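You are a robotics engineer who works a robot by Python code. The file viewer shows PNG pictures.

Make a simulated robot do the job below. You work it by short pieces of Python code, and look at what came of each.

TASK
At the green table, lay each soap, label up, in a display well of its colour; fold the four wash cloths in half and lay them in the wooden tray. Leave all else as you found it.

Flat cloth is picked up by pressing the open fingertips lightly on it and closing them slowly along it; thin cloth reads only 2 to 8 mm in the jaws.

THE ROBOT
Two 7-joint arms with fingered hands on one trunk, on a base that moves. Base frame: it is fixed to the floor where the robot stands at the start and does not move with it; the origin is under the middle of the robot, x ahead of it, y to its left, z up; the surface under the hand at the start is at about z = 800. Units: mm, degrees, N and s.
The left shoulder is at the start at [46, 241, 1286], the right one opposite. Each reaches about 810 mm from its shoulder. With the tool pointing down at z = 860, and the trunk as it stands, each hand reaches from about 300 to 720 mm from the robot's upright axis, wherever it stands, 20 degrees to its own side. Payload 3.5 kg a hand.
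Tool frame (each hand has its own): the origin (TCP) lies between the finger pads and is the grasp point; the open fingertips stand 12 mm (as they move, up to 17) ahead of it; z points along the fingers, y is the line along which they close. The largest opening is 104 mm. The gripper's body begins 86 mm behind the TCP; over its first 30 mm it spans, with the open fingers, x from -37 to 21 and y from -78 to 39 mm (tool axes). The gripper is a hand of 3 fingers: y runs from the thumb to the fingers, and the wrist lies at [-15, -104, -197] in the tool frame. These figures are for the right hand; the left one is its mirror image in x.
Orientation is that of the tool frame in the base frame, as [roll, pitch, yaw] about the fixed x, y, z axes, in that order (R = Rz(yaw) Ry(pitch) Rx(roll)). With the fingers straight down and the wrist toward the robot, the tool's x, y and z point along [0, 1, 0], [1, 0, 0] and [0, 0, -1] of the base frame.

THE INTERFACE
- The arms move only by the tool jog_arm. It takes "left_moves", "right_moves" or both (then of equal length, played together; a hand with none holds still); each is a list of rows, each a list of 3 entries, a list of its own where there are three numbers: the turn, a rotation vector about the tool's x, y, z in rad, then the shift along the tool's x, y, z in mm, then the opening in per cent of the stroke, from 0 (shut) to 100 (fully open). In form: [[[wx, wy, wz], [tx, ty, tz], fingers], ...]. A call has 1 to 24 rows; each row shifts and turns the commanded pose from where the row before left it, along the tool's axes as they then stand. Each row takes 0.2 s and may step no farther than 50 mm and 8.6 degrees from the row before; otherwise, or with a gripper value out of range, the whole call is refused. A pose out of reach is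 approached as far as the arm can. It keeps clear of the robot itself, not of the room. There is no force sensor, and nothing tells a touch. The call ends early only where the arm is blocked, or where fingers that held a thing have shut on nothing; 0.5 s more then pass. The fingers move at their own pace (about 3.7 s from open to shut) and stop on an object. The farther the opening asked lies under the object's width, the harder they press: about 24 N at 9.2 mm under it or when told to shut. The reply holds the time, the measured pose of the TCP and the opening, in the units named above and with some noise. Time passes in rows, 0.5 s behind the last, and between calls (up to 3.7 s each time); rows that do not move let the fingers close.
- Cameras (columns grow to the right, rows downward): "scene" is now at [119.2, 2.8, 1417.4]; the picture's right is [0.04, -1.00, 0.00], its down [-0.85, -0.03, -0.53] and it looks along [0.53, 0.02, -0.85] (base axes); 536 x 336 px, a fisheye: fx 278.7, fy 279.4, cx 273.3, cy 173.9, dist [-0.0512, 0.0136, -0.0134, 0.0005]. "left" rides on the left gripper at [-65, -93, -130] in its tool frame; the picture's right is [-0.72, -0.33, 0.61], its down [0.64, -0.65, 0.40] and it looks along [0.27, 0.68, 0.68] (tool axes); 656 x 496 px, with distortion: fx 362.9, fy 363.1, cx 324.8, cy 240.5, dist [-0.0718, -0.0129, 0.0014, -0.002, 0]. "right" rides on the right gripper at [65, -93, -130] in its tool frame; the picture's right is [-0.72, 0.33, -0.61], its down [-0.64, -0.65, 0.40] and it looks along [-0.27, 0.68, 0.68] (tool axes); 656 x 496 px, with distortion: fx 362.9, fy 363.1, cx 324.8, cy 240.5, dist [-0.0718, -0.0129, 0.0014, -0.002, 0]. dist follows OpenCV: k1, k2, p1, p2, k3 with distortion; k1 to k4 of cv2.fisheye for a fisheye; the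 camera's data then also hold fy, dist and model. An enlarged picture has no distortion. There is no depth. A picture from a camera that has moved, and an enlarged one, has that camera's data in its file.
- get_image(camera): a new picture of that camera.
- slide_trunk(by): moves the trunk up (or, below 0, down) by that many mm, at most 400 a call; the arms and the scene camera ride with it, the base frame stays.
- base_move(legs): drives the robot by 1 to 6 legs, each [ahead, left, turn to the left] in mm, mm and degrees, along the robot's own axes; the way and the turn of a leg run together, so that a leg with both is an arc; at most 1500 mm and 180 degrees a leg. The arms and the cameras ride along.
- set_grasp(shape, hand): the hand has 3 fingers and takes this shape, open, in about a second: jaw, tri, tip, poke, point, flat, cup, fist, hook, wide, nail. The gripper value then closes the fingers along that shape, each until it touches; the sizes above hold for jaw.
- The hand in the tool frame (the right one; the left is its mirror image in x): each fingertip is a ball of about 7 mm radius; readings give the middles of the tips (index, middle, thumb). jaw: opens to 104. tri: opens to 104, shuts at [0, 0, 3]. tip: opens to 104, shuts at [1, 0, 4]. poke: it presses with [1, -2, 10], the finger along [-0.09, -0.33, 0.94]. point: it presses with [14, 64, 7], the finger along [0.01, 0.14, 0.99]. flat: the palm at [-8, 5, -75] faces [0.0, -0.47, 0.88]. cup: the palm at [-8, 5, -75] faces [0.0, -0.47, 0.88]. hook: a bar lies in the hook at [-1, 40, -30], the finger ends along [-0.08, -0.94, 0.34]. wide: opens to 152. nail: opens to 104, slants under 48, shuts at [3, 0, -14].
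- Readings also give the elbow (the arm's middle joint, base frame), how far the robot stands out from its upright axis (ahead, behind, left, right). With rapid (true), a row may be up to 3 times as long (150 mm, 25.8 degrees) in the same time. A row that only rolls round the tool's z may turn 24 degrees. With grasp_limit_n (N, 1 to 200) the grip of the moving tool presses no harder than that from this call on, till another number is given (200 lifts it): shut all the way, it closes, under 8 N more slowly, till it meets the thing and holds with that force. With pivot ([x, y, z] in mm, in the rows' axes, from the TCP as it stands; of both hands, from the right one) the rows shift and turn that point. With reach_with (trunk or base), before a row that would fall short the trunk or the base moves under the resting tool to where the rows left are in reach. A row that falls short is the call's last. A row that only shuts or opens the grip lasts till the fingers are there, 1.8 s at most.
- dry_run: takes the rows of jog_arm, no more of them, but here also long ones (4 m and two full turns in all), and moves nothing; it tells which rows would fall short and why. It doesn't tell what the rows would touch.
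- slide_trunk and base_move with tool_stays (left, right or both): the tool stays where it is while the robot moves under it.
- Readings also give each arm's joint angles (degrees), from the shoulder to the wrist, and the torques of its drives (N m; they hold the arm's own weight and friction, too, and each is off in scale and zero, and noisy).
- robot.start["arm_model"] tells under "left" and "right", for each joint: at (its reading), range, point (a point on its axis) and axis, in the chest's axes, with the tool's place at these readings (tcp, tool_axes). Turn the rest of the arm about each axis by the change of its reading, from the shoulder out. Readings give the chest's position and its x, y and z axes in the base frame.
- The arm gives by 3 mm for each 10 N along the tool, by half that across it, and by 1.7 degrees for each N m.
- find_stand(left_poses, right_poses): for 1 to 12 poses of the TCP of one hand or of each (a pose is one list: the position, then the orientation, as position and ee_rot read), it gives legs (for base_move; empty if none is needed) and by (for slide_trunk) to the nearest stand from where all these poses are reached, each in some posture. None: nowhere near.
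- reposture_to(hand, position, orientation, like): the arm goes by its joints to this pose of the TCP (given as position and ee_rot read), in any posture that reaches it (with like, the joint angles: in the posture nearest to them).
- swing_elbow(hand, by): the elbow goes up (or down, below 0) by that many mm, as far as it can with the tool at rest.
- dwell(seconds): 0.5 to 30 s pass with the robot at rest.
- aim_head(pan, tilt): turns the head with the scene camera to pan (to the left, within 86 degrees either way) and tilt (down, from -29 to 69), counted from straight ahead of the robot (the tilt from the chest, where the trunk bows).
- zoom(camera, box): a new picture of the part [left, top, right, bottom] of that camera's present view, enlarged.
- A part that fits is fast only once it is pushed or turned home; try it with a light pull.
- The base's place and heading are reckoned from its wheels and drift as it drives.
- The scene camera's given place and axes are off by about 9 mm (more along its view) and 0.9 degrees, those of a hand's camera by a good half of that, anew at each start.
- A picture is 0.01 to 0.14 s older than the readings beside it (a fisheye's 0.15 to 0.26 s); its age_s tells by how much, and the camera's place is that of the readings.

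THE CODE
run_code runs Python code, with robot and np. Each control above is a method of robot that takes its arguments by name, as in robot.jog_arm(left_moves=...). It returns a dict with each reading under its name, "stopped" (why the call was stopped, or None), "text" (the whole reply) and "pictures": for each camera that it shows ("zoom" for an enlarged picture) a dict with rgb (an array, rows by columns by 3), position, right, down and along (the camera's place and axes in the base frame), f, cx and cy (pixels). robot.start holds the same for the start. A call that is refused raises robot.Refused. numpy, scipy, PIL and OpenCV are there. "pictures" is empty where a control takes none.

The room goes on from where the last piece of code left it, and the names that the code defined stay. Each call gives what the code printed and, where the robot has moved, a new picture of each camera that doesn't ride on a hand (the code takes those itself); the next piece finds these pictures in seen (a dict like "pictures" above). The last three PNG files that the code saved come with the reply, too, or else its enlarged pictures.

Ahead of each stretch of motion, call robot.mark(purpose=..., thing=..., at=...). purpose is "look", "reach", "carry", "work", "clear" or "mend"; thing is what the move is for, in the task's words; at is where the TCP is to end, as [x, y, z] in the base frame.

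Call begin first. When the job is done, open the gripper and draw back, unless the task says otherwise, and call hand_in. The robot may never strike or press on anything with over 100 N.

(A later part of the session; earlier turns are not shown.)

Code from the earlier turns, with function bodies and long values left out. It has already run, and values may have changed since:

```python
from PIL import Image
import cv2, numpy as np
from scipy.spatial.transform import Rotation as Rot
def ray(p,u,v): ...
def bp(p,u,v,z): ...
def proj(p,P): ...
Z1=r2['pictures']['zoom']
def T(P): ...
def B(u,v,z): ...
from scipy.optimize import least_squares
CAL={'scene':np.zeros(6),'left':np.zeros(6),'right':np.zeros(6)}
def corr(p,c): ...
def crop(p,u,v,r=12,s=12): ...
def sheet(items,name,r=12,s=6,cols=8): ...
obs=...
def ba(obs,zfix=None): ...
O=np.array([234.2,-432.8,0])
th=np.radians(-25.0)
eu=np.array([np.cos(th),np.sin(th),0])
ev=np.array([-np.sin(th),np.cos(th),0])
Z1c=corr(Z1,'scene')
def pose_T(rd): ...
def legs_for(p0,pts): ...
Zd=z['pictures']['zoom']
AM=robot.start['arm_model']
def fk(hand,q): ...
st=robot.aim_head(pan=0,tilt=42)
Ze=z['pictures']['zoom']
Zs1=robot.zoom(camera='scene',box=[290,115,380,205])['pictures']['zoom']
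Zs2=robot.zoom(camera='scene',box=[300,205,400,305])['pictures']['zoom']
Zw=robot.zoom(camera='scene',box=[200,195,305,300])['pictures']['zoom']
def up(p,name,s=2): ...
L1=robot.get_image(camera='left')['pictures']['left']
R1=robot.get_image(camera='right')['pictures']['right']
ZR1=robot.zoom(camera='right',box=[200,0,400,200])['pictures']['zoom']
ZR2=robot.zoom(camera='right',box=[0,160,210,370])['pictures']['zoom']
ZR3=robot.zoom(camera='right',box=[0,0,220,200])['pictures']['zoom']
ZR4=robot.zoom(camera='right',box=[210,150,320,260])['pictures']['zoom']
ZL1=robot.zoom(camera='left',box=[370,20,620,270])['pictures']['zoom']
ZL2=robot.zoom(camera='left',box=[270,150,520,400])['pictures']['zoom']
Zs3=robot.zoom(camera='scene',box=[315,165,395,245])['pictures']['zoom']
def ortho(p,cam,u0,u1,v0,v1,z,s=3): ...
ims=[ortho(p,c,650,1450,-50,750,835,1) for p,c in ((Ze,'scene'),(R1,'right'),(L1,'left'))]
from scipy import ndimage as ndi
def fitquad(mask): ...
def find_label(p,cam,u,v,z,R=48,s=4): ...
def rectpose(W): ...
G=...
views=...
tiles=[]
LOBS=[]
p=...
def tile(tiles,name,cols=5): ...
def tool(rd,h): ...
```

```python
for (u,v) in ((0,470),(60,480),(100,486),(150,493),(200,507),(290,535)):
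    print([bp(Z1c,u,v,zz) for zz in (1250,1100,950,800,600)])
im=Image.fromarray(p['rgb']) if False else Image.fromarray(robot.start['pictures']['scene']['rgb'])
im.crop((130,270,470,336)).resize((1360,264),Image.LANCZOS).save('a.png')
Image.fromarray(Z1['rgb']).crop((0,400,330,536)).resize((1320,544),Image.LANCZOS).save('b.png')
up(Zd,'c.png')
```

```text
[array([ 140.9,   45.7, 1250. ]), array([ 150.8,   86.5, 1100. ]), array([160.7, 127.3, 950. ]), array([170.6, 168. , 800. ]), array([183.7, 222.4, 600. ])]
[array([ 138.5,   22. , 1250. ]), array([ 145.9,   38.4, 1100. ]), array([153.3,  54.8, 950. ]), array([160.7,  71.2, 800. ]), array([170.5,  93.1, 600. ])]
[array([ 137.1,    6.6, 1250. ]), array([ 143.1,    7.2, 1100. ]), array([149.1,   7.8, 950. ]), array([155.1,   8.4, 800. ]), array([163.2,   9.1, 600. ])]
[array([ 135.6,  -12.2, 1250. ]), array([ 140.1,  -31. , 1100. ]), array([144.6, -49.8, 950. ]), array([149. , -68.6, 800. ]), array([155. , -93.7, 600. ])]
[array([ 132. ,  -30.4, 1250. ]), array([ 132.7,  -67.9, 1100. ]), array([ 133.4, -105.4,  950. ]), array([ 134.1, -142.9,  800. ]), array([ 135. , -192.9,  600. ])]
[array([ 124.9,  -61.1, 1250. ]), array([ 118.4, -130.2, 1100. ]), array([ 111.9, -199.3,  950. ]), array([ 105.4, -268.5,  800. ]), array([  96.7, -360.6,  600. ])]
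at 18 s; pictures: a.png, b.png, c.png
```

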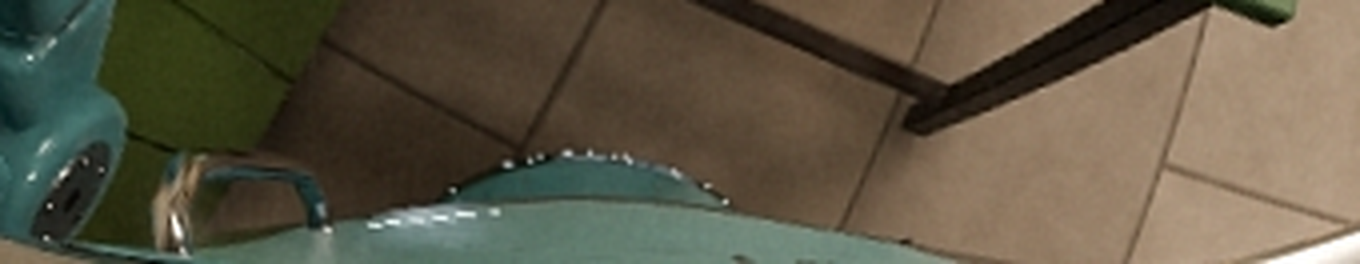

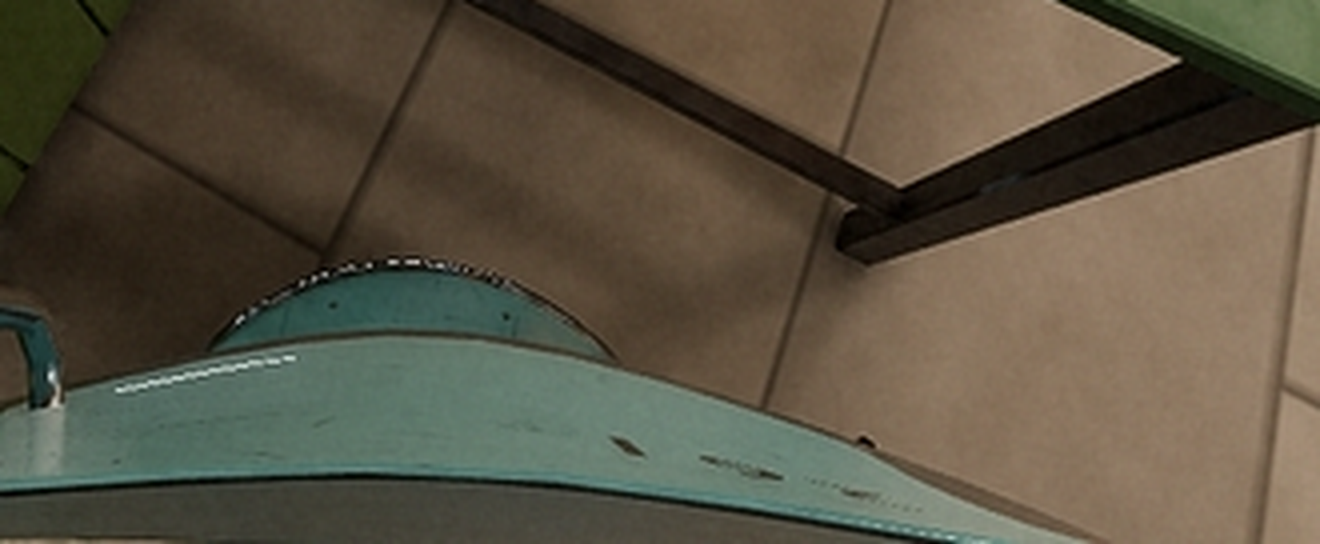

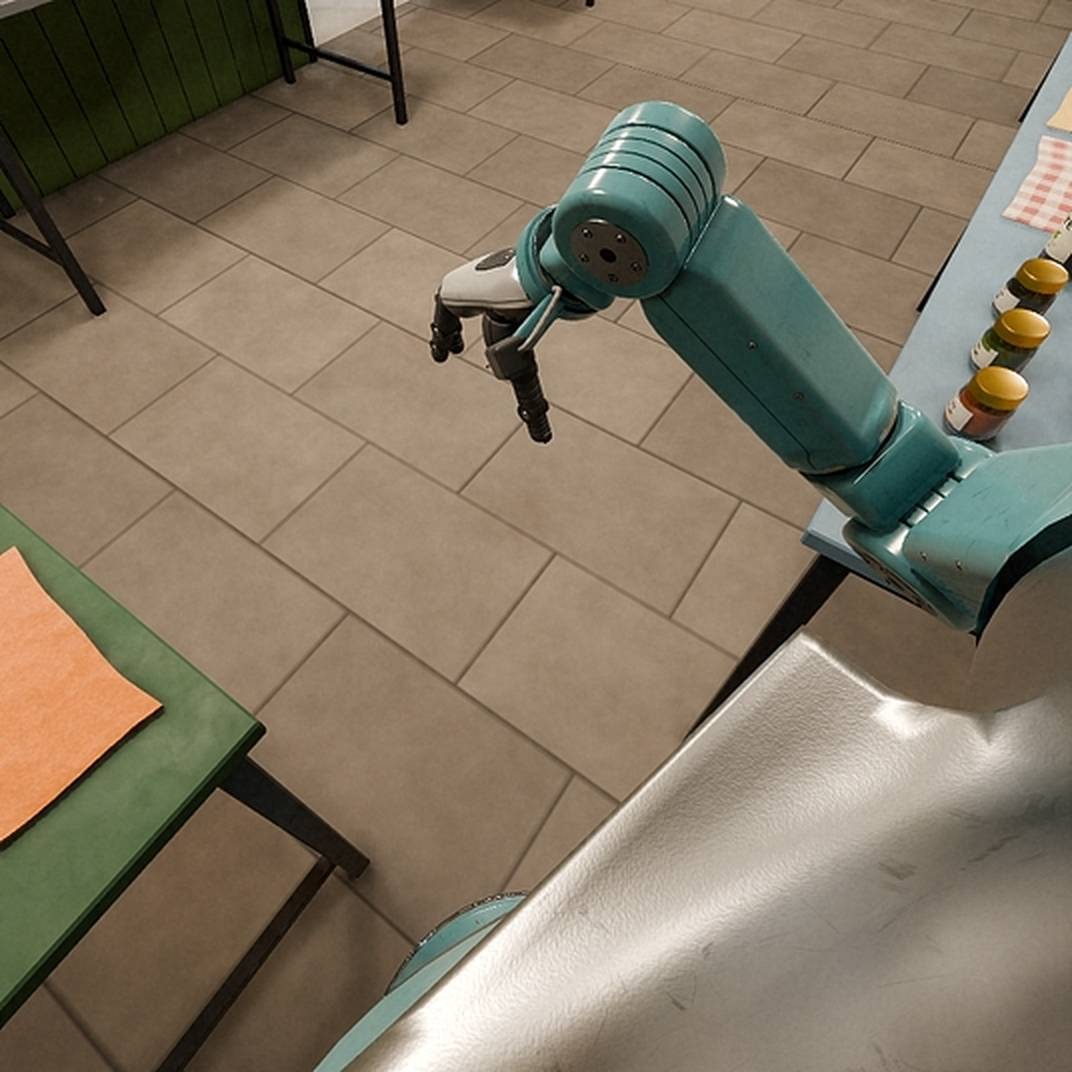

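```python
from scipy.spatial.transform import Slerp
from scipy.interpolate import PchipInterpolator
def Rt(axis_deg,tx=0,ty=0):
    """tool down, closing axis (tool y) along axis_deg in the table frame; tx: fingers lean toward +y, ty: fingers lean toward +x"""
    a=np.radians(axis_deg)+th; y=np.array([np.cos(a),np.sin(a),0]); z=np.array([0,0,-1.]); x=np.cross(y,z)
    return np.stack([x,y,z],1)@Rot.from_euler('x',-tx,degrees=True).as_matrix()@Rot.from_euler('y',ty,degrees=True).as_matrix()
def dense(p0,R0,wps,blend=40):
    """wps: list of (pos,R,grip[,speed scale]); returns dense samples with rounded corners"""
    P=[np.array(p0,float)]+[np.array(w[0],float) for w in wps]; Rs=[R0]+[w[1] for w in wps]
    return P,Rs
def plan(rd,hand,wps,g0=None,n=None,vmax=42,wmax=7.6,smooth=True,end=0.25,start=0.45):
    """wps: (pos,R,grip[,vmax]) ; returns rows and poses"""
    p0,R0=tool(rd,hand)
    P=[p0]+[np.array(w[0],float) for w in wps]; Rs=[R0]+[w[1] for w in wps]
    cost=[]
    for i,w in enumerate(wps):
        vm=w[3] if len(w)>3 else vmax
        ang=np.degrees(Rot.from_matrix(Rs[i].T@Rs[i+1]).magnitude())
        cost.append(max(np.linalg.norm(P[i+1]-P[i])/vm,ang/wmax,1e-3))
    S=np.r_[0,np.cumsum(cost)]; tot=S[-1]
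    def steps(n):
        w=np.ones(n)
        if n>=3: w[0]=start; w[-1]=end; w[-2]=min(w[-2],(1+end)/2)
        if n>=6: w[1]=min(1,(1+start)/2+0.1)
        return w
    if n is None:
        n=1
        while steps(n).sum()<tot: n+=1
    s=np.cumsum(steps(n)); s=s/s[-1]*tot
    Pa=np.array(P)
    pos=PchipInterpolator(S,Pa)(s) if (smooth and len(wps)>1) else np.stack([np.interp(s,S,Pa[:,k]) for k in range(3)],1)
    rot=Slerp(S,Rot.from_matrix(Rs))(np.clip(s,0,tot)).as_matrix()
    rows=[]; pp,RR=p0,R0
    for i in range(n):
        k=min(np.searchsorted(S,s[i]-1e-9)-1,len(wps)-1); k=max(k,0)
        rows.append([[float(x) for x in Rot.from_matrix(RR.T@rot[i]).as_rotvec()],[float(x) for x in RR.T@(pos[i]-pp)],float(wps[k][2])]); pp,RR=pos[i],rot[i]
    if max(np.linalg.norm(r[1]) for r in rows)>49.5 or max(np.linalg.norm(r[0]) for r in rows)>np.radians(8.5):
        return plan(rd,hand,wps,g0,n+1,vmax,wmax,smooth,end,start)
    return rows,pos,rot
def show(rd,hands=('right',)):
    for h in hands:
        p,Rm=tool(rd,h); a=np.degrees(np.arctan2(Rm[:,1]@ev,Rm[:,1]@eu))
        print(h,'T',T(p),'axis %.1f'%a,'z',np.round(Rm[:,2],3).tolist(),'w',rd[h+'_width'],'q',rd[h+'_joint angles'],'elbow',T(rd[h+'_elbow']),'tips',np.round(rd[h+'_fingertips'],1).tolist())
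    print('t',rd['t'],'stopped',rd['stopped'],'base',pose_T(rd),'chest',T(rd['chest position']),'pitch %.1f'%np.degrees(np.arcsin(-rd['chest axes'][0][2])))
def ik(hand,pt,Rg,q0,iters=80):
    m=AM[hand]; lo,hi=np.array(m['range']).T; q=np.array(q0,float)
    for it in range(iters):
        p,Rm,pts,ax=fk(hand,q)
        e=np.r_[pt-p,200*Rot.from_matrix(Rg@Rm.T).as_rotvec()]
        if np.linalg.norm(e)<0.5: break
        J=np.vstack([np.cross(ax,p-pts).T,200*ax.T])
        e=e*min(1,80/np.linalg.norm(e)); free=np.ones(7)
        for k in range(2):
            Jf=J*free; dq=np.degrees(Jf.T@np.linalg.solve(Jf@Jf.T+100*np.eye(6),e))
            free=free*~(((q+dq)<lo+2)&(dq<0)|((q+dq)>hi-2)&(dq>0))
        q=np.clip(q+dq,lo+2,hi-2)
    p,Rm,pts,ax=fk(hand,q)
    return q,np.linalg.norm(np.r_[pt-p,200*Rot.from_matrix(Rg@Rm.T).as_rotvec()]),pts
def chest_at(u,v,hd,z=1287,pitch=4.1,x=None):
    a=np.radians(hd)+th; Rc=Rot.from_euler('ZY',[a,np.radians(pitch)]).as_matrix()
    x=360*np.sin(np.radians(pitch)) if x is None else x
    return B(u,v,z)+x*np.array([np.cos(a),np.sin(a),0]),Rc
def ikw(hand,ch,P,Rg,q0):
    c,Rc=ch; q,e,pts=ik(hand,Rc.T@(P-c),Rc.T@Rg,q0); return q,e,T(c+Rc@pts[3])
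def relB(rd,x,y,z):
    X,Y,h=rd['robot x, y, heading']; a=np.radians(h); return np.array([X+x*np.cos(a)-y*np.sin(a),Y+x*np.sin(a)+y*np.cos(a),z])
hd=pose_T(st)[2]
for (x,y,zz,dy,tx) in ((260,400,1000,-85,25),(260,400,1000,-75,30),(300,380,1020,-80,35)):
    rows,pos,rot=plan(st,'left',[(relB(st,x,y,zz),Rt(hd+dy,tx),100)])
    q=robot.dry_run(left_moves=rows); print(len(rows),q['text'])
    ch=(np.array(st['chest position']),np.array(st['chest axes']).T); qq=st['left_joint angles']
    for P_,R_ in zip(pos,rot): qq,e,el=ikw('left',ch,P_,R_,qq)
    print(qq,e,el, 'tip',pos[-1]+rot[-1]@np.array(st['left_fingertips'][0]))
    cam=dict(L1); cam['position']=pos[-1]+rot[-1]@[-65,-93,-130]; cam['right']=rot[-1]@[-.72,-.33,.61]; cam['down']=rot[-1]@[.64,-.65,.4]; cam['along']=rot[-1]@[.27,.68,.68]
    print(proj(cam,[relB(st,0,0,800),relB(st,130,0,1000),relB(st,200,0,800),relB(st,0,0,500)]))
```

```text
14 left hand would fall short: row 3, 4, 5, 6, 7, 8, 9, 10, 11, 12, 13, 14 (row 3: joint 4 at its end (1 is at the shoulder); short by 21.0 mm and 6.0 degrees; another posture of the arm reaches the last pose; with reach_with the robot looks for a place from which the rows are in reach)
left fingertips at the last pose, as now bent (base frame): [[799.0, -812.0, 1022.0], [806.0, -797.0, 1021.0], [702.0, -767.0, 973.0]]
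[ -18.8   50.2   34.2   97.2  117.5 -103.1  -87.3] 0.22344610542451776 [ 527.6 -361.4 1110.1] tip [ 798.7 -811.9 1021.4]
[[558.1 111.9]
 [402.3  65.5]
 [446.8 199.1]
 [632.4 244.2]]
13 left hand would fall short: row 3, 4, 5, 6, 7, 8, 9, 10, 11, 12, 13 (row 3: joint 4 at its end (1 is at the shoulder); short by 28.0 mm and 7.0 degrees; another posture of the arm reaches the last pose; with reach_with the robot looks for a place from which the rows are in reach)
left fingertips at the last pose, as now bent (base frame): [[801.0, -803.0, 1027.0], [805.0, -787.0, 1026.0], [702.0, -776.0, 969.0]]
[-25.8  47.   39.3  98.1 121.5 -96.  -86.4] 0.28876671311283814 [ 535.8 -389.7 1107.8] tip [ 800.4 -802.9 1026. ]
[[637.3 104.3]
 [463.5  47.1]
 [504.5 192.5]
 [706.9 257.7]]
14 left hand would fall short: row 3, 4, 5, 6, 7, 8, 9, 10, 11, 12, 13, 14 (row 3: joint 4 at its end (1 is at the shoulder); short by 16.0 mm and 5.0 degrees; another posture of the arm reaches the last pose; with reach_with the robot looks for a place from which the rows are in reach)
left fingertips at the last pose, as now bent (base frame): [[832.0, -780.0, 1051.0], [839.0, -764.0, 1051.0], [742.0, -746.0, 985.0]]
[ -10.2   47.5   29.9   92.7  122.3 -100.5  -82.9] 0.2402572673966726 [ 538.4 -336.7 1092.3] tip [ 832.3 -779.7 1050.4]
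[[665.2 131. ]
 [493.3  75.3]
 [536.  222.3]
 [730.  284.6]]
at 18 s; pictures: scene
```

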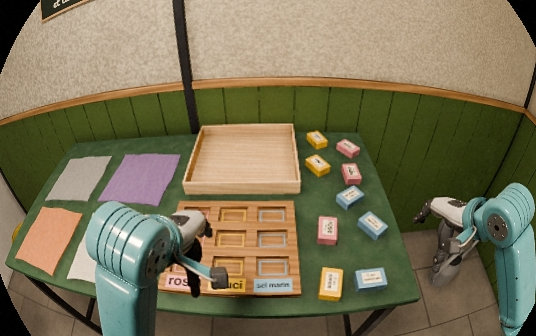

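```python
def dry(**k):
    q=robot.dry_run(**k); t=q['text'].split('\n')[0]; return t
for via in ((420,260,990,-25,10),(440,280,1000,-30,20),(420,300,980,-35,20)):
    wp=[(relB(st,*via[:3]),Rt(hd+via[3],via[4]),100),(relB(st,260,400,980),Rt(hd-85,30),100)]
    rows,pos,rot=plan(st,'left',wp); print(len(rows),dry(left_moves=rows))
    qq=st['left_joint angles']
    for P_,R_ in zip(pos,rot): qq,e,el=ikw('left',ch,P_,R_,qq)
    print(qq,e,el)
```

```text
14 every row is in reach
[ -10.3   41.6   34.9   90.5  111.9 -112.5  -88.6] 0.13318271380175162 [ 557.4 -344.3 1072.1]
14 every row is in reach
[ -12.2   43.7   33.5   90.5  114.  -110.   -89.7] 0.172158808880675 [ 550.2 -348.6 1080.1]
14 every row is in reach
[ -13.6   45.3   32.5   90.5  115.6 -108.2  -90.6] 0.14701789301108903 [ 544.7 -351.6 1086.7]
at 18 s; pictures: scene
```

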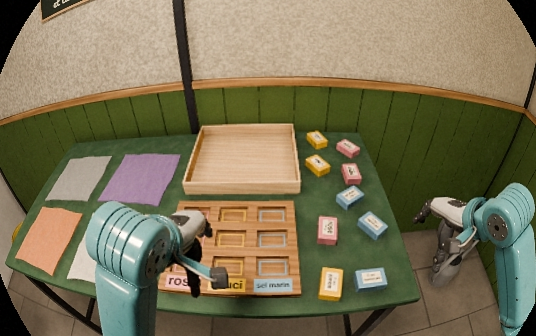

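```python
wp=[(relB(st,420,280,990),Rt(hd-30,15),100),(relB(st,260,400,980),Rt(hd-85,30),100)]
rows,pos,rot=plan(st,'left',wp)
robot.mark(purpose='clear',thing='display wells (left hand out of the way)',at=pos[-1].tolist())
st=robot.jog_arm(left_moves=rows); show(st,('left','right'))
L2=robot.get_image(camera='left')['pictures']['left']; up(L2,'a.png')
```

```text
left T [ 618.1 -102.4  980.2] axis 3.1 z [0.464, -0.182, -0.867] w 103.7 q [-18.8, 50.7, 29.5, 90.9, 120.9, -102.0, -94.0] elbow [ 527.4 -360.1 1110. ] tips [[-6.2, 57.6, 3.2], [10.8, 58.7, 4.2], [-0.1, -58.8, 1.5]]
right T [1314.7   37.2 1014.3] axis 88.3 z [-0.0, -0.0, -1.0] w 103.7 q [13.5, 34.9, -2.7, 132.6, 29.2, -97.7, 24.7] elbow [1424.6 -270.5 1045. ] tips [[5.5, 58.6, 3.0], [-11.0, 59.6, 4.3], [0.7, -59.3, 2.7]]
t 21.1 stopped None base [1009.7 -374.3   88.2] chest [1010.6 -347.  1287.1] pitch 4.1
at 21 s; pictures: scene, a.png
```

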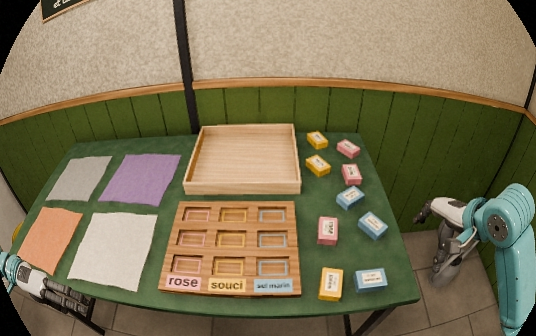

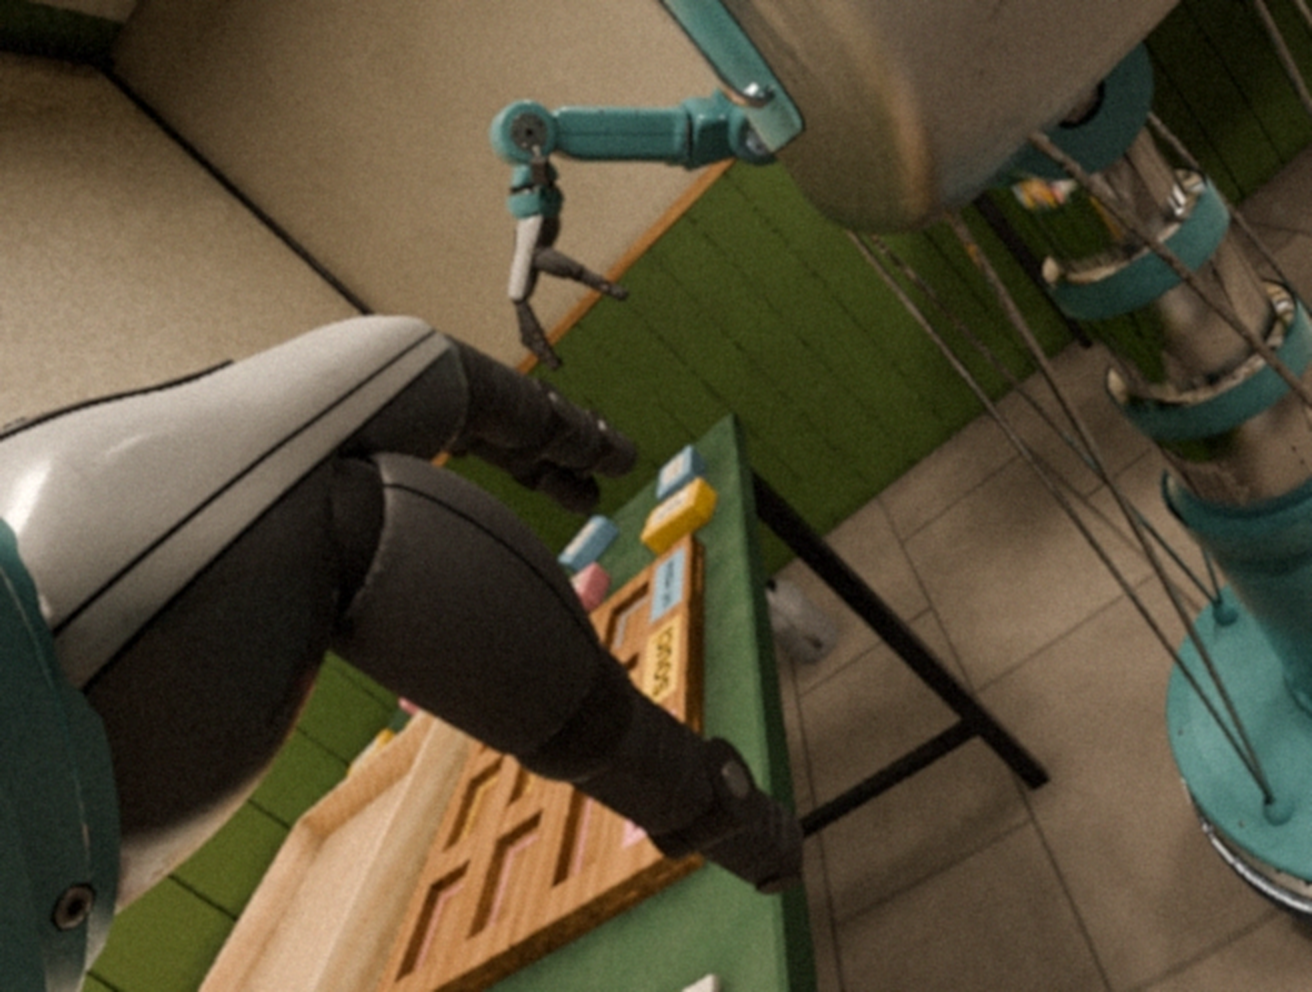

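```python
def toRel(rd,P):
    X,Y,h=rd['robot x, y, heading']; a=np.radians(h); d=np.array(P)-[X,Y,0]; return np.array([d[0]*np.cos(a)+d[1]*np.sin(a),-d[0]*np.sin(a)+d[1]*np.cos(a),d[2]])
def bpy(p,u,v,rd,y):
    o=toRel(rd,p['position']); d=toRel(rd,p['position']+ray(p,u,v))-o; return o+d*(y-o[1])/d[1]
L2c=corr(L2,'left'); print(toRel(st,L2c['position']))
for n,(u,v) in dict(chest_bot_near=(905,228),chest_bot2=(830,222),chest_front=(780,165),plate=(800,130),plate2=(660,0),cable_top=(848,232),cable_top2=(955,215),cable_bot=(1272,805),cable_bot2=(1222,605),ring=(1043,270),ring2=(1107,385),hip=(1085,100),chest_side=(1170,0)).items():
    print(n,[bpy(L2c,u/2,v/2,st,y) for y in (150,100,50,0,-100)])
ZL=robot.zoom(camera='left',box=[330,0,656,250])
```

```text
[ 178.8  547.  1049.2]
chest_bot_near [array([131.9, 150. , 956.1]), array([126. , 100. , 944.3]), array([120.1,  50. , 932.6]), array([114.2,   0. , 920.9]), array([ 102.4, -100. ,  897.4])]
chest_bot2 [array([158.3, 150. , 984.6]), array([155.8, 100. , 976.4]), array([153.2,  50. , 968.3]), array([150.6,   0. , 960.1]), array([ 145.5, -100. ,  943.9])]
chest_front [array([ 158.9,  150. , 1023.2]), array([ 156.4,  100. , 1019.9]), array([ 153.9,   50. , 1016.7]), array([ 151.4,    0. , 1013.4]), array([ 146.4, -100. , 1006.8])]
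plate [array([ 140.9,  150. , 1028.9]), array([ 136.1,  100. , 1026.3]), array([ 131.4,   50. , 1023.8]), array([ 126.6,    0. , 1021.2]), array([ 117.1, -100. , 1016.1])]
plate2 [array([ 150.4,  150. , 1119.2]), array([ 146.8,  100. , 1128. ]), array([ 143.2,   50. , 1136.8]), array([ 139.6,    0. , 1145.7]), array([ 132.4, -100. , 1163.3])]
cable_top [array([154.7, 150. , 974.4]), array([151.7, 100. , 964.9]), array([148.7,  50. , 955.5]), array([145.6,   0. , 946.1]), array([ 139.5, -100. ,  927.3])]
cable_top2 [array([109.1, 150. , 944. ]), array([100.3, 100. , 930.7]), array([ 91.5,  50. , 917.5]), array([ 82.8,   0. , 904.2]), array([  65.2, -100. ,  877.7])]
cable_bot [array([160.5, 150. , 415.4]), array([158.1, 100. , 335.6]), array([155.8,  50. , 255.8]), array([153.5,   0. , 176. ]), array([ 148.9, -100. ,   16.4])]
cable_bot2 [array([114.8, 150. , 629.3]), array([106.8, 100. , 576.5]), array([ 98.7,  50. , 523.6]), array([ 90.6,   0. , 470.7]), array([  74.5, -100. ,  365. ])]
ring [array([ 91. , 150. , 890.2]), array([ 79.9, 100. , 870.2]), array([ 68.8,  50. , 850.1]), array([ 57.8,   0. , 830.1]), array([  35.6, -100. ,  790.1])]
ring2 [array([ 98.5, 150. , 812.4]), array([ 88.4, 100. , 782.6]), array([ 78.3,  50. , 752.7]), array([ 68.2,   0. , 722.9]), array([  48. , -100. ,  663.3])]
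hip [array([ 27.9, 150. , 945.4]), array([  8.9, 100. , 932.3]), array([-10.2,  50. , 919.2]), array([-29.2,   0. , 906.2]), array([ -67.2, -100. ,  880. ])]
chest_side [array([-33.4, 150. , 955.6]), array([-60.1, 100. , 943.8]), array([-86.9,  50. , 932. ]), array([-113.6,    0. ,  920.2]), array([-167. , -100. ,  896.6])]
at 21 s; pictures: 077_zoom.png
```

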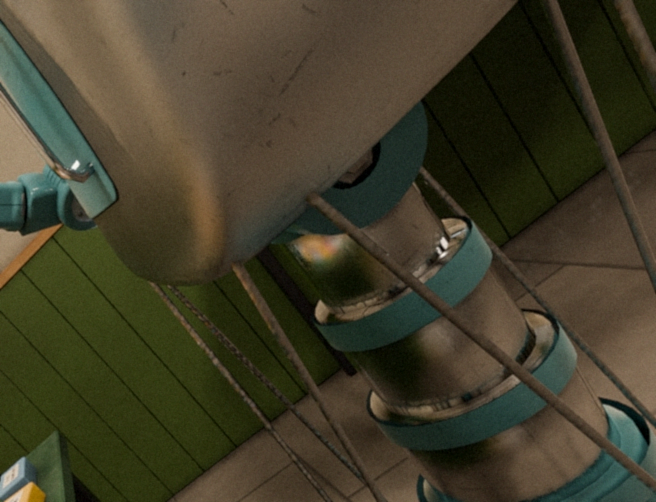

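```python
SO=dict(y1=(1200,664,-68),p1=(1312,607,-53),y2=(1179,509,-59),p2=(1288,462,-88),b1=(1259,353,32),b2=(1302,239,-55),p3=(1167,233,79.5),b3=(1254,68,0),y3=(1152,68,77))
WU=dict(p=799,y=907,b=1016); WV={1:123,2:208,3:292}
def test(stand,z,items,q0):
    ch=chest_at(*stand,z=z); q=np.array(q0,float)
    for lab,u,v,ax in items:
        out=[]
        for zz in (900,838):
            q,e,el=ikw('right',ch,B(u,v,zz),Rt(ax),q); out.append(round(e))
        print(lab,out,q.round(),el.round())
A=[('b3',1254,68,90),('wb1',1016,123,90),('y3',1152,68,167),('wy1',907,123,90),('b2',1302,239,125),('wb2',1016,208,180),('p3',1167,233,79.5),('wp1',799,123,180),('p3x',1167,233,169.5),('wp1x',799,123,90),('b1',1259,353,122),('wb3',1016,292,90)]
for stand in ((1030,-255,95),(1050,-270,105)):
    print(stand); test(stand,1287,A,st['right_joint angles'])
Bi=[('y2',1179,509,121),('wy3',907,292,180),('p2',1288,462,92),('p2x',1288,462,182),('wp3',799,292,180),('wp3x',799,292,90),('p1',1312,607,127),('wp2',799,208,180),('y1',1200,664,112),('wy2',907,208,180)]
for stand in ((1110,-195,135),(1130,-195,142)):
    print(stand); test(stand,1167,Bi,st['right_joint angles'])
```

```text
(1030, -255, 95)
b3 [43, 0] [-23.  32. -15. 131.  -3. -65.  40.] [1425. -269. 1041.]
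wb1 [0, 0] [  4.  -2. -43. 105. -28. -80.  46.] [1233. -168.  985.]
y3 [0, 0] [ 12.  47. -43. 117.  56. -54. -30.] [1468. -121. 1071.]
wy1 [0, 0] [ 12. -17. -49.  83. -35. -79.  55.] [1151. -140. 1009.]
b2 [0, 0] [ 14.  41. -18.  92.  53. -54. -19.] [1451. -106. 1060.]
wb2 [0, 0] [ 40.  13. -46.  72.  62. -67. -54.] [1295.    5. 1054.]
p3 [0, 0] [ 14.  13. -27. 100. -10. -77.  45.] [1312. -106.  998.]
wp1 [0, 0] [ 44. -16. -61.  51.  48. -55. -36.] [1140.   -6. 1079.]
p3x [0, 0] [ 36.  33. -42.  78.  75. -63. -56.] [1399.  -18. 1074.]
wp1x [86, 112] [  59.  -18. -108.   58.   28.  -85.  105.] [1126.   22. 1118.]
b1 [0, 0] [  80.   37. -120.   62.  107.  -14.  -10.] [1408.   68. 1209.]
wb3 [0, 0] [  68.    9. -101.   70.   29.  -62.   90.] [1264.   82. 1149.]
(1050, -270, 105)
b3 [58, 0] [-32.  30.  -9. 134.  -8. -65.  47.] [1447. -251. 1056.]
wb1 [0, 0] [  3.  -0. -37. 107. -29. -83.  50.] [1248. -151.  984.]
y3 [0, 0] [  2.  53. -36. 121.  51. -48. -21.] [1489.  -88. 1089.]
wy1 [0, 0] [ 13. -15. -42.  85. -36. -82.  57.] [1160. -126. 1006.]
b2 [0, 0] [ -0.  47.  -8.  98.  53. -49. -12.] [1478.  -95. 1076.]
wb2 [0, 0] [ 35.  21. -41.  79.  62. -65. -48.] [1315.   22. 1050.]
p3 [0, 0] [  9.  16. -20. 105. -10. -79.  49.] [1330.  -94.  997.]
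wp1 [0, 0] [ 44.  -9. -57.  57.  46. -55. -30.] [1151.   12. 1070.]
p3x [0, 0] [ 28.  42. -36.  85.  76. -59. -51.] [1424.   -2. 1080.]
wp1x [0, 3] [ 54. -21. -90.  51.  13. -81.  98.] [1087.    1. 1109.]
b1 [0, 0] [  70.   53. -103.   71.   77.  -18.   12.] [1439.   72. 1196.]
wb3 [0, 0] [ 66.  20. -96.  76.  27. -66.  93.] [1275.  104. 1144.]
(1110, -195, 135)
y2 [0, 0] [  8.  44.  20.  94.  41. -73.   1.] [1373.  190.  959.]
wy3 [0, 0] [ 29.  30. -20. 104.  51. -80. -17.] [1254.  206.  937.]
p2 [0, 0] [-14.  40.  38. 110.  29. -79.  28.] [1427.  120.  949.]
p2x [0, 0] [-12.  69.  21.  69. 106. -78. -80.] [1450.  208. 1063.]
wp3 [0, 0] [ 52.  26. -45.  82.  54. -66.  -9.] [1172.  243.  991.]
wp3x [0, 0] [ 76.  16. -88.  78.  39. -95. 108.] [1085.  246. 1074.]
p1 [0, 0] [ 70.  79. -92.  45. 133. -39. -46.] [1397.  268. 1129.]
wp2 [0, 0] [ 78.  34. -93.  97.  58. -46.  28.] [1170.  290. 1090.]
y1 [0, 0] [ 74.  55. -81.  23. 103. -40. -16.] [1280.  302. 1101.]
wy2 [0, 0] [ 75.  54. -94. 119.  52. -45.  32.] [1272.  302. 1099.]
(1130, -195, 142)
y2 [0, 0] [ -3.  43.  32.  98.  42. -74.   3.] [1378.  194.  955.]
wy3 [0, 0] [ 24.  36. -15. 108.  51. -78. -13.] [1262.  225.  941.]
p2 [0, 0] [-23.  36.  48. 114.  30. -79.  29.] [1431.  122.  950.]
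p2x [0, 0] [-32.  63.  43.  74. 104. -78. -78.] [1455.  209. 1056.]
wp3 [0, 0] [ 38.  15. -15.  87.  37. -81. -21.] [1140.  194.  937.]
wp3x [0, 0] [  39.   -7.  -17.   82.  -31. -101.   60.] [1063.  105.  936.]
p1 [0, 0] [ 14.  55.  41.  53.  54. -71. -41.] [1363.  255. 1012.]
wp2 [0, 0] [ 33.  15. -25. 101.  33. -83.  -6.] [1155.  177.  920.]
y1 [0, 0] [ 42.  51.  12.  40.  38. -59. -15.] [1282.  294. 1037.]
wy2 [0, 0] [ 18.  32. -19. 122.  41. -82.  -1.] [1265.  198.  919.]
at 21 s; pictures: none, as the robot has not moved
```

```python
chk=robot.get_image(camera='scene'); show(chk,('right',))
# board model: corners of well (i col 0..2, j row 0..2), k: 0 TL,1 TR,2 BR,3 BL
def wellpt(bd,i,j,k):
    u0,v0,a,du,dv,w,h,z=bd; sx=(-1,1,1,-1)[k]; sy=(1,1,-1,-1)[k]
    x=(i-1)*du+sx*w/2; y=(j-1)*dv+sy*h/2; a=np.radians(a)
    return B(u0+x*np.cos(a)-y*np.sin(a),v0+x*np.sin(a)+y*np.cos(a),z)
def labpt(s,k,z,L=50,Wd=30):
    sx=(-1,1,1,-1)[k]; sy=(1,1,-1,-1)[k]; a=np.radians(s[2]); x=sx*L/2; y=sy*Wd/2
    return B(s[0]+x*np.cos(a)-y*np.sin(a),s[1]+x*np.sin(a)+y*np.cos(a),z)
WOBS=[]
def addw(p,c,u0,v1,s,z,d,off=0):
    for (i,j),pts in d.items():
        for k,q in enumerate(pts):
            if q is None: continue
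            WOBS.append((p,c,i,j,k,proj(corr(p,c),B(u0+(q[0]-off)/s,v1-q[1]/s,z))[0]))
addw(Zw,'scene',830,350,2,828,{(2,2):[(293,60),(455,61),(454,171),(292,170)],(2,1):[(291,229),(453,230),(452,340),(291,339)],(2,0):[(290,398),(452,400),(451,510),(289,508)],(1,2):[(75,58),(236,59),(236,168),(75,167)],(1,1):[(74,227),(235,228),(235,338),(74,337)]})
addw(ZL1,'left',830,350,2,828,{(2,2):[(811,60),(971,58),(970,166),(810,167)],(2,1):[(810,226),(970,226),(969,334),(809,335)],(2,0):[(809,393),(969,393),(968,501),(809,501)]},520)
addw(ZL2,'left',720,350,3,828,{(1,2):[(445,93),(682,90),(682,251),(445,253)],(1,1):[(445,342),(681,341),(681,502),(445,503)],(1,0):[(444,592),(681,591),(681,752),(444,752)],(0,1):[(126,345),(360,343),(359,503),(125,505)],(0,0):[None,(359,593),(358,752),None],(2,0):[(766,591),(1003,590),(1002,751),(765,752)]})
Zw2=robot.zoom(camera='scene',box=[155,170,305,320])['pictures']['zoom']
Zw3=robot.zoom(camera='scene',box=[155,200,255,300])['pictures']['zoom']
Image.fromarray(np.hstack([ortho(Zw3,'scene',730,960,30,345,828,3),ortho(ZR3,'right',960,1100,30,345,828,3)])).save('a.png')
```

```text
Traceback (most recent call last):
  File "code27", line 2, in <module>
    chk=robot.get_image(camera='scene'); show(chk,('right',))
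                                         ~~~~^^^^^^^^^^^^^^^^
  File "code22", line 43, in show
    p,Rm=tool(rd,h); a=np.degrees(np.arctan2(Rm[:,1]@ev,Rm[:,1]@eu))
         ~~~~^^^^^^
  File "code20", line 3, in tool
    def tool(rd,h): return np.array(rd[h+'_position'],float), Rot.from_euler('xyz',rd[h+'_ee_rot'],degrees=True).as_matrix()
                                    ~~^^^^^^^^^^^^^^^
KeyError: 'right_position'
at 21 s; pictures: none, as the robot has not moved
```

```python
print(chk.keys(), chk['text'][:300])
def wellpt(bd,i,j,k):
    u0,v0,a,du,dv,w,h,z=bd; sx=(-1,1,1,-1)[k]; sy=(1,1,-1,-1)[k]
    x=(i-1)*du+sx*w/2; y=(j-1)*dv+sy*h/2; a=np.radians(a)
    return B(u0+x*np.cos(a)-y*np.sin(a),v0+x*np.sin(a)+y*np.cos(a),z)
def labpt(s,k,z,L=50,Wd=30):
    sx=(-1,1,1,-1)[k]; sy=(1,1,-1,-1)[k]; a=np.radians(s[2]); x=sx*L/2; y=sy*Wd/2
    return B(s[0]+x*np.cos(a)-y*np.sin(a),s[1]+x*np.sin(a)+y*np.cos(a),z)
WOBS=[]
def addw(p,c,u0,v1,s,z,d,off=0):
    for (i,j),pts in d.items():
        for k,q in enumerate(pts):
            if q is None: continue
            WOBS.append((p,c,i,j,k,proj(corr(p,c),B(u0+(q[0]-off)/s,v1-q[1]/s,z))[0]))
addw(Zw,'scene',830,350,2,828,{(2,2):[(293,60),(455,61),(454,171),(292,170)],(2,1):[(291,229),(453,230),(452,340),(291,339)],(2,0):[(290,398),(452,400),(451,510),(289,508)],(1,2):[(75,58),(236,59),(236,168),(75,167)],(1,1):[(74,227),(235,228),(235,338),(74,337)]})
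addw(ZL1,'left',830,350,2,828,{(2,2):[(811,60),(971,58),(970,166),(810,167)],(2,1):[(810,226),(970,226),(969,334),(809,335)],(2,0):[(809,393),(969,393),(968,501),(809,501)]},520)
addw(ZL2,'left',720,350,3,828,{(1,2):[(445,93),(682,90),(682,251),(445,253)],(1,1):[(445,342),(681,341),(681,502),(445,503)],(1,0):[(444,592),(681,591),(681,752),(444,752)],(0,1):[(126,345),(360,343),(359,503),(125,505)],(0,0):[None,(359,593),(358,752),None],(2,0):[(766,591),(1003,590),(1002,751),(765,752)]})
Zw2=robot.zoom(camera='scene',box=[155,170,305,320])['pictures']['zoom']
Zw3=robot.zoom(camera='scene',box=[155,200,255,300])['pictures']['zoom']
Image.fromarray(np.hstack([ortho(Zw3,'scene',730,960,30,345,828,3),ortho(ZR3,'right',960,1100,30,345,828,3)])).save('a.png')
```

```text
dict_keys(['stopped', 'text', 'taken', 'pictures']) taken
at 21 s; pictures: a.png
```

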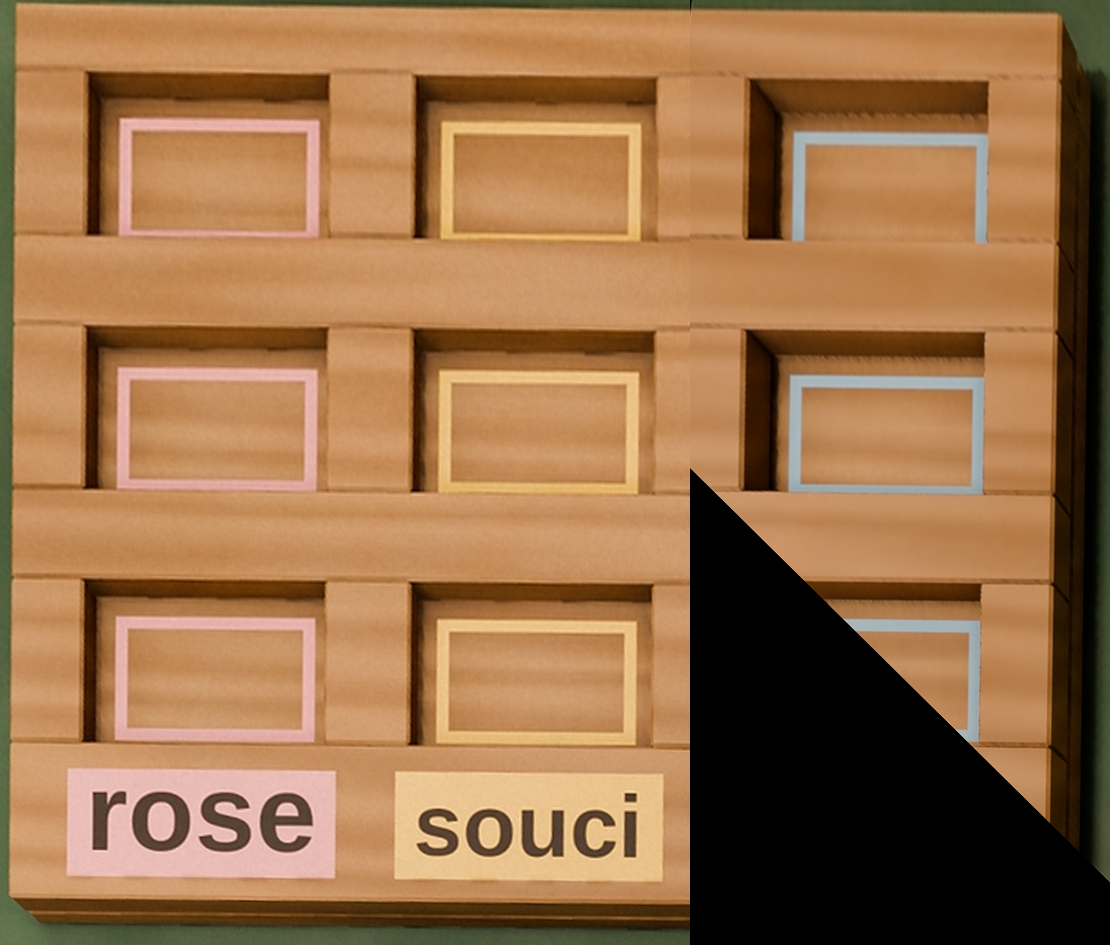

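```python
addw(Zw3,'scene',730,345,3,828,{(0,2):[(86,71),(329,73),(328,237),(84,235)],(0,1):[(84,325),(328,327),(326,491),(83,489)],(0,0):[(82,578),(326,580),(324,744),(81,743)],(1,0):[(411,581),(653,583),(652,747),(409,745)]})
addw(ZR3,'right',960,345,3,828,{(2,2):[(748,77),(988,81),(986,243),(746,240)],(2,1):[(744,329),(985,332),(983,494),(742,491)]},690)
Ztab=[]
def fullba(prior_board=None):
    sn=list(G); S0=[]
    for n in sn:
        W=[o for o in LOBS if o[0]==n][0][4]; S0.append(rectpose(W)[:3])
    ks=[]
    for (n,p,c,px,W) in LOBS:
        s_=S0[sn.index(n)]; M=np.array([T(labpt(s_,k,835))[:2] for k in range(4)]); ks.append([int(np.argmin(np.linalg.norm(M-w,axis=1))) for w in W])
    names=sorted({n for c,p,d in obs for n in d}); X0=[]
    for n in names:
        for c,p,d in obs:
            if n in d: X0.append(bp(corr(p,c),*d[n],808)[:2]); break
    def res(x):
        cal=dict(scene=x[:6],left=x[6:12],right=x[12:18]); zs,zc,L,Wd=x[18:22]; bd=x[22:30]; SS=x[30:57].reshape(-1,3); X=x[57:].reshape(-1,2); r=[]
        cache={}
        def Q(p,c):
            if id(p) not in cache: cache[id(p)]=corr(p,cal[c])
            return cache[id(p)]
        for (n,p,c,px,W),kk in zip(LOBS,ks):
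            for k,uv in zip(kk,px):
                P=labpt(SS[sn.index(n)],k,zs,L,Wd); q=Q(p,c); r+=list((proj(q,P)[0]-uv)/p['f']*np.linalg.norm(P-q['position'])/0.3)
        for (p,c,i,j,k,uv) in WOBS:
            P=wellpt(bd,i,j,k); q=Q(p,c); r+=list((proj(q,P)[0]-uv)/p['f']*np.linalg.norm(P-q['position'])/0.5)
        for c,p,d in obs:
            P=[[*X[names.index(n)],zc-(3 if n[0]=='t' else 0)] for n in d]; r+=list((proj(Q(p,c),P)-np.array(list(d.values()))).ravel()/0.7)
        r+=list(x[:6]/np.array([6,6,14,.6,.6,.6]))+list(x[6:12]/np.array([3,3,7,.35,.35,.35]))+list(x[12:18]/np.array([3,3,7,.35,.35,.35]))
        return np.array(r)
    x0=np.r_[CAL['scene'],CAL['left'],CAL['right'],835,808,50,30,907,208,-.4,108.5,84.5,80.5,55,828,np.ravel(S0),np.ravel(X0)]
    return least_squares(res,x0,loss='soft_l1',max_nfev=15),sn
s,sn=fullba(); np.set_printoptions(precision=2)
print(s.x[:18].reshape(3,6)); print(s.x[18:22],s.x[22:30],np.std(s.fun)); print(dict(zip(sn,s.x[30:57].reshape(-1,3).round(1).tolist())))
print(np.sqrt(np.diag(np.linalg.inv(s.jac.T@s.jac)))[:30])
import time
```

```text
[[ -2.93   1.46  25.4    0.78  -0.41  -0.  ]
 [ -0.01  -0.1  -10.04   0.35   0.18   0.32]
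 [  2.5    0.31   3.23   0.3    0.14  -0.23]]
[835.3  808.14  50.28  30.29] [907.7  209.16  -0.38 108.76  84.42  80.39  54.64 827.02] 1.1837128454403716
{'y1': [1198.9, 666.1, -67.8], 'p1': [1311.6, 608.3, -53.2], 'y2': [1178.2, 510.5, -58.8], 'p2': [1288.1, 462.9, -87.9], 'b1': [1258.7, 353.7, 32.0], 'b2': [1302.1, 239.7, -55.1], 'p3': [1166.8, 232.9, 79.6], 'b3': [1253.9, 68.0, -0.3], 'y3': [1152.1, 68.4, 76.9]}
[1.35 2.2  2.08 0.1  0.15 0.13 1.8  1.56 5.44 0.2  0.2  0.15 1.85 1.57 6.42 0.13 0.12 0.14 8.6  9.22 0.73 0.45 2.51 7.62 0.2  1.57 1.23 1.17 0.81
 8.76]
at 21 s; pictures: none, as the robot has not moved
```

```python
CAL['scene']=s.x[:6].copy(); CAL['left']=s.x[6:12].copy(); CAL['right']=s.x[12:18].copy()
BD=s.x[22:30].copy(); SO=dict(zip(sn,s.x[30:57].reshape(-1,3).copy())); ZS=s.x[18]
Cov=np.linalg.inv(s.jac.T@s.jac); idx=list(range(19))+[20,21]+list(range(25,30))
PRI_x=s.x[idx].copy(); PRI_C=Cov[np.ix_(idx,idx)]*2
lg=legs_for(pose_T(st),[(1047,-268,100.5)]); print(lg)
robot.mark(purpose='reach',thing='soaps (stepping closer)',at=[float(x) for x in B(1265,195,1014)])
st=robot.base_move(legs=lg); show(st,('left','right'))
st=robot.aim_head(pan=-10,tilt=52)
R2=robot.get_image(camera='right')['pictures']['right']; up(R2,'a.png',1)
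```

```text
[[103.3, -45.4, 12.3]]
left T [607.21 -85.93 980.1 ] axis 15.5 z [0.49, -0.082, -0.868] w 103.7 q [-18.7, 50.8, 29.5, 90.8, 120.9, -102.0, -93.9] elbow [ 572.63 -357.71 1110.  ] tips [[-6.2, 57.6, 3.2], [10.8, 58.7, 4.2], [-0.1, -58.8, 1.5]]
right T [1258.48  198.12 1014.1 ] axis 100.6 z [-0.0, -0.0, -1.0] w 103.7 q [13.6, 34.9, -2.7, 132.6, 29.2, -97.7, 24.7] elbow [1431.59  -79.65 1046.  ] tips [[5.5, 58.6, 3.0], [-11.0, 59.6, 4.3], [0.7, -59.3, 2.7]]
t 22.6 stopped None base [1046.15 -265.56  100.4 ] chest [1042.95 -241.67 1287.1 ] pitch 4.2
at 24 s; pictures: scene, a.png
```

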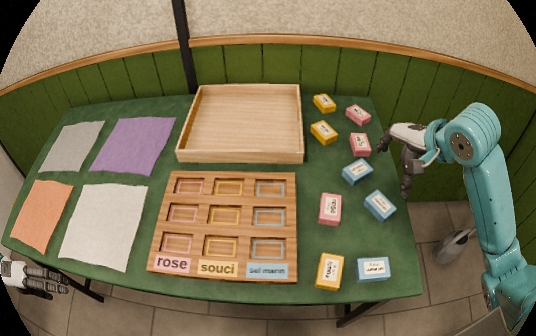

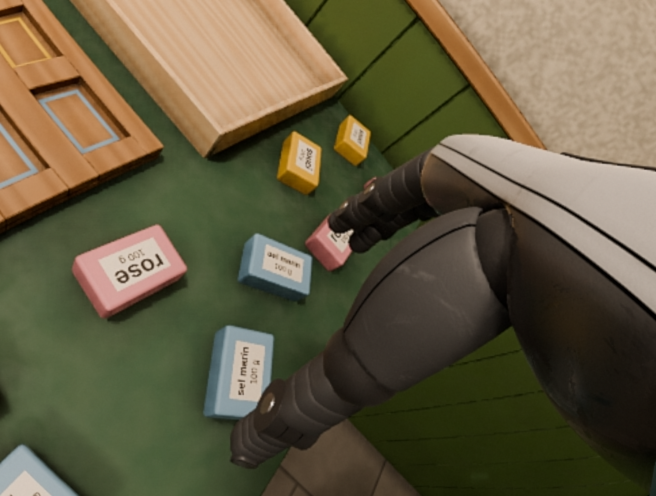

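```python
def snap(cam): return robot.get_image(camera=cam)['pictures'][cam]
def zoom_pts(cam,full,Ps,pad=4,minw=None):
    uv=proj(corr(full,cam),Ps); H,Wd=full['rgb'].shape[:2]
    l,t=uv.min(0)-pad; r_,b=uv.max(0)+pad
    l,t,r_,b=max(0,l),max(0,t),min(Wd,r_),min(H,b)
    if r_-l<10 or b-t<10: return None
    return robot.zoom(camera=cam,box=[int(l),int(t),int(np.ceil(r_)),int(np.ceil(b))])['pictures']['zoom']
def sq(u,v,z,h): return [B(u+a*h,v+b*h,z) for a in(-1,1) for b in (-1,1)]
def meas_label(cam,full,guess,z):
    p=zoom_pts(cam,full,sq(guess[0],guess[1],z,42))
    W,im=find_label(p,cam,guess[0],guess[1],z); return p,W,im
def edge_obs(p,cam,wells,bd=None,vis=None):
    bd=BD if bd is None else bd; q=corr(p,cam); g=cv2.GaussianBlur(p['rgb'].astype(np.float32).sum(2),(0,0),0.7); out=[]
    H,Wd=g.shape
    for (i,j) in wells:
        for k in range(4):
            a,b=wellpt(bd,i,j,k),wellpt(bd,i,j,(k+1)%4); d=(b-a)/np.linalg.norm(b-a); c=(wellpt(bd,i,j,0)+wellpt(bd,i,j,2))/2
            n=np.cross([0,0,1],d); n=n*np.sign(n@(c-a))   # inward
            o=q['position']-(a+b)/2
            if (o@n)/o[2]<0.17: continue     # wall not facing camera
            for t0,t1 in ((.14,.45),(.55,.86)):
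                ts=np.linspace(t0,t1,14); es=np.arange(-5,5.01,.125)
                P=a+ts[:,None,None]*(b-a)+es[None,:,None]*n
                uv=proj(q,P.reshape(-1,3)).reshape(len(ts),len(es),2).astype(np.float32)
                if uv.min()<2 or uv[...,0].max()>Wd-3 or uv[...,1].max()>H-3: continue
                pr=np.median(cv2.remap(g,uv[...,0],uv[...,1],cv2.INTER_LINEAR),0); gr=-ndi.gaussian_filter1d(pr,2,order=1)
                m=int(np.argmax(gr[4:-4]))+4
                hi=pr[max(m-12,0)]; lo=pr[min(m+8,len(pr)-1)]
                if hi<230 or lo>0.72*hi: continue
                w=np.clip(gr[max(m-5,0):m+6]-gr[m]*.5,0,None); e=(w@es[max(m-5,0):m+6])/w.sum()
                Pm=a+(t0+t1)/2*(b-a)+e*n; out.append((p,cam,i,j,k,proj(q,Pm)[0],e))
    return out
def lab_obs(n,p,cam,W,z,s_):
    M=np.array([T(labpt(s_,k,z))[:2] for k in range(4)]); kk=[int(np.argmin(np.linalg.norm(M-w,axis=1))) for w in W]
    return (n,p,cam,proj(corr(p,cam),[B(*w,z) for w in W]),kk)
def bpn(q,uv,z):
    return np.array([bp(q,u,v,z) for u,v in np.atleast_2d(uv)])
def epoch_ba(EL,EW,verbose=True):
    sn=sorted({o[0] for o in EL}); Li=np.linalg.cholesky(np.linalg.inv(PRI_C)).T
    def res(x):
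        cal=dict(scene=x[:6],left=x[6:12],right=x[12:18]); zs,L,Wd=x[18:21]; bd=np.r_[x[26:29],x[21:26]]; SS=x[29:].reshape(-1,3); r=[]; cache={}
        def Q(p,c):
            if id(p) not in cache: cache[id(p)]=corr(p,cal[c])
            return cache[id(p)]
        for (n,p,c,px,kk) in EL:
            Pm=bpn(Q(p,c),px,zs); r+=list((Pm-np.array([labpt(SS[sn.index(n)],k,zs,L,Wd) for k in kk]))[:,:2].ravel()/0.45)
        for (p,c,i,j,k,uv,e) in EW:
            a,b=wellpt(bd,i,j,k),wellpt(bd,i,j,(k+1)%4); d=(b-a)/np.linalg.norm(b-a); Pm=bp(Q(p,c),*uv,bd[7]); r.append(np.cross(d,Pm-a)[2]/0.5)
        r+=list(Li@(x[:26]-PRI_x)); r+=list((x[26:29]-BD[:3])/100)
        return np.array(r)
    x0=np.r_[CAL['scene'],CAL['left'],CAL['right'],ZS,PRI_x[19:21],BD[3:],BD[:3],np.ravel([SO[n] for n in sn])]
    s=least_squares(res,x0,loss='soft_l1',max_nfev=12); sd=np.sqrt(np.diag(np.linalg.inv(s.jac.T@s.jac)))
    if verbose: print(s.x[:18].reshape(3,6),'\nzs,L,W',s.x[18:21],'sd',sd[18],'board',np.r_[s.x[26:29],s.x[21:26]],'rms',np.std(s.fun))
    return s,sn
def adopt(s,sn):
    global ZS,BD
    CAL['scene']=s.x[:6].copy(); CAL['left']=s.x[6:12].copy(); CAL['right']=s.x[12:18].copy(); ZS=s.x[18]; BD=np.r_[s.x[26:29],s.x[21:26]]
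    for n,q in zip(sn,s.x[29:].reshape(-1,3)): SO[n]=q.copy()
ALLW=[(i,j) for i in range(3) for j in range(3)]
Sf=snap('scene'); EL=[];EW=[]; tiles=[]
for cam,full,ns in (('scene',Sf,list(SO)),('right',R2,['p3','b1','y2','y1'])):
    for n in ns:
        p,W,im=meas_label(cam,full,SO[n],ZS); print(cam,n,rectpose(W)-np.r_[SO[n],0,0]); EL.append(lab_obs(n,p,cam,W,ZS,SO[n])); tiles.append(cv2.resize(im,(200,200),interpolation=cv2.INTER_AREA))
for i in range(3):
    p=zoom_pts('scene',Sf,[wellpt(BD,i,j,k) for j in (0,2) for k in range(4)],pad=6); e=edge_obs(p,'scene',[(i,j) for j in range(3)]); EW+=e; print([(o[2],o[3],o[4],round(o[6],1)) for o in e])
p=zoom_pts('right',R2,[wellpt(BD,2,2,k) for k in range(4)],pad=20); e=edge_obs(p,'right',[(2,2)]); EW+=e; print([(o[2],o[3],o[4],round(o[6],1)) for o in e])
tile(tiles,'a.png',7)
```

```text
scene y1 [ 3.25 -4.12 -0.26 50.34 30.22]
scene p1 [ 2.72 -4.39 -0.22 50.03 30.08]
scene y2 [ 2.92 -3.31 -0.31 50.09 30.16]
scene p2 [ 2.41 -3.71 -0.12 50.09 30.  ]
scene b1 [ 2.3  -3.27 -0.2  50.07 30.17]
scene b2 [ 1.94 -3.12 -0.12 49.96 30.17]
scene p3 [ 2.4  -2.65 -0.19 49.91 30.02]
scene b3 [ 1.72 -2.4  -0.33 49.84 30.04]
scene y3 [ 2.04 -1.98 -0.18 49.85 29.99]
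right p3 [ 0.06 -0.95 -0.11 50.04 30.08]
right b1 [ 0.31 -0.9  -0.07 50.33 30.23]
right y2 [ 0.65 -0.41 -0.06 50.21 30.31]
right y1 [ 1.05 -0.16 -0.13 50.4  30.41]
[(0, 0, 0, np.float64(0.1)), (0, 0, 0, np.float64(0.3)), (0, 0, 3, np.float64(0.7)), (0, 0, 3, np.float64(0.8)), (0, 1, 0, np.float64(0.1)), (0, 1, 0, np.float64(0.3)), (0, 1, 3, np.float64(1.0)), (0, 1, 3, np.float64(1.1)), (0, 2, 0, np.float64(0.1)), (0, 2, 0, np.float64(0.2)), (0, 2, 3, np.float64(1.3)), (0, 2, 3, np.float64(1.3))]
[(1, 0, 0, np.float64(0.7)), (1, 0, 0, np.float64(0.8)), (1, 0, 3, np.float64(0.9)), (1, 0, 3, np.float64(1.1)), (1, 1, 0, np.float64(0.7)), (1, 1, 0, np.float64(0.9)), (1, 1, 3, np.float64(1.3)), (1, 1, 3, np.float64(1.4)), (1, 2, 0, np.float64(0.6)), (1, 2, 0, np.float64(0.8)), (1, 2, 3, np.float64(1.6)), (1, 2, 3, np.float64(1.7))]
[(2, 0, 0, np.float64(1.3)), (2, 0, 0, np.float64(1.5)), (2, 1, 0, np.float64(1.3)), (2, 1, 0, np.float64(1.5)), (2, 2, 0, np.float64(1.2)), (2, 2, 0, np.float64(1.4))]
[(2, 2, 0, np.float64(-0.3)), (2, 2, 0, np.float64(-0.2)), (2, 2, 3, np.float64(0.5)), (2, 2, 3, np.float64(0.6))]
at 24 s; pictures: a.png
```

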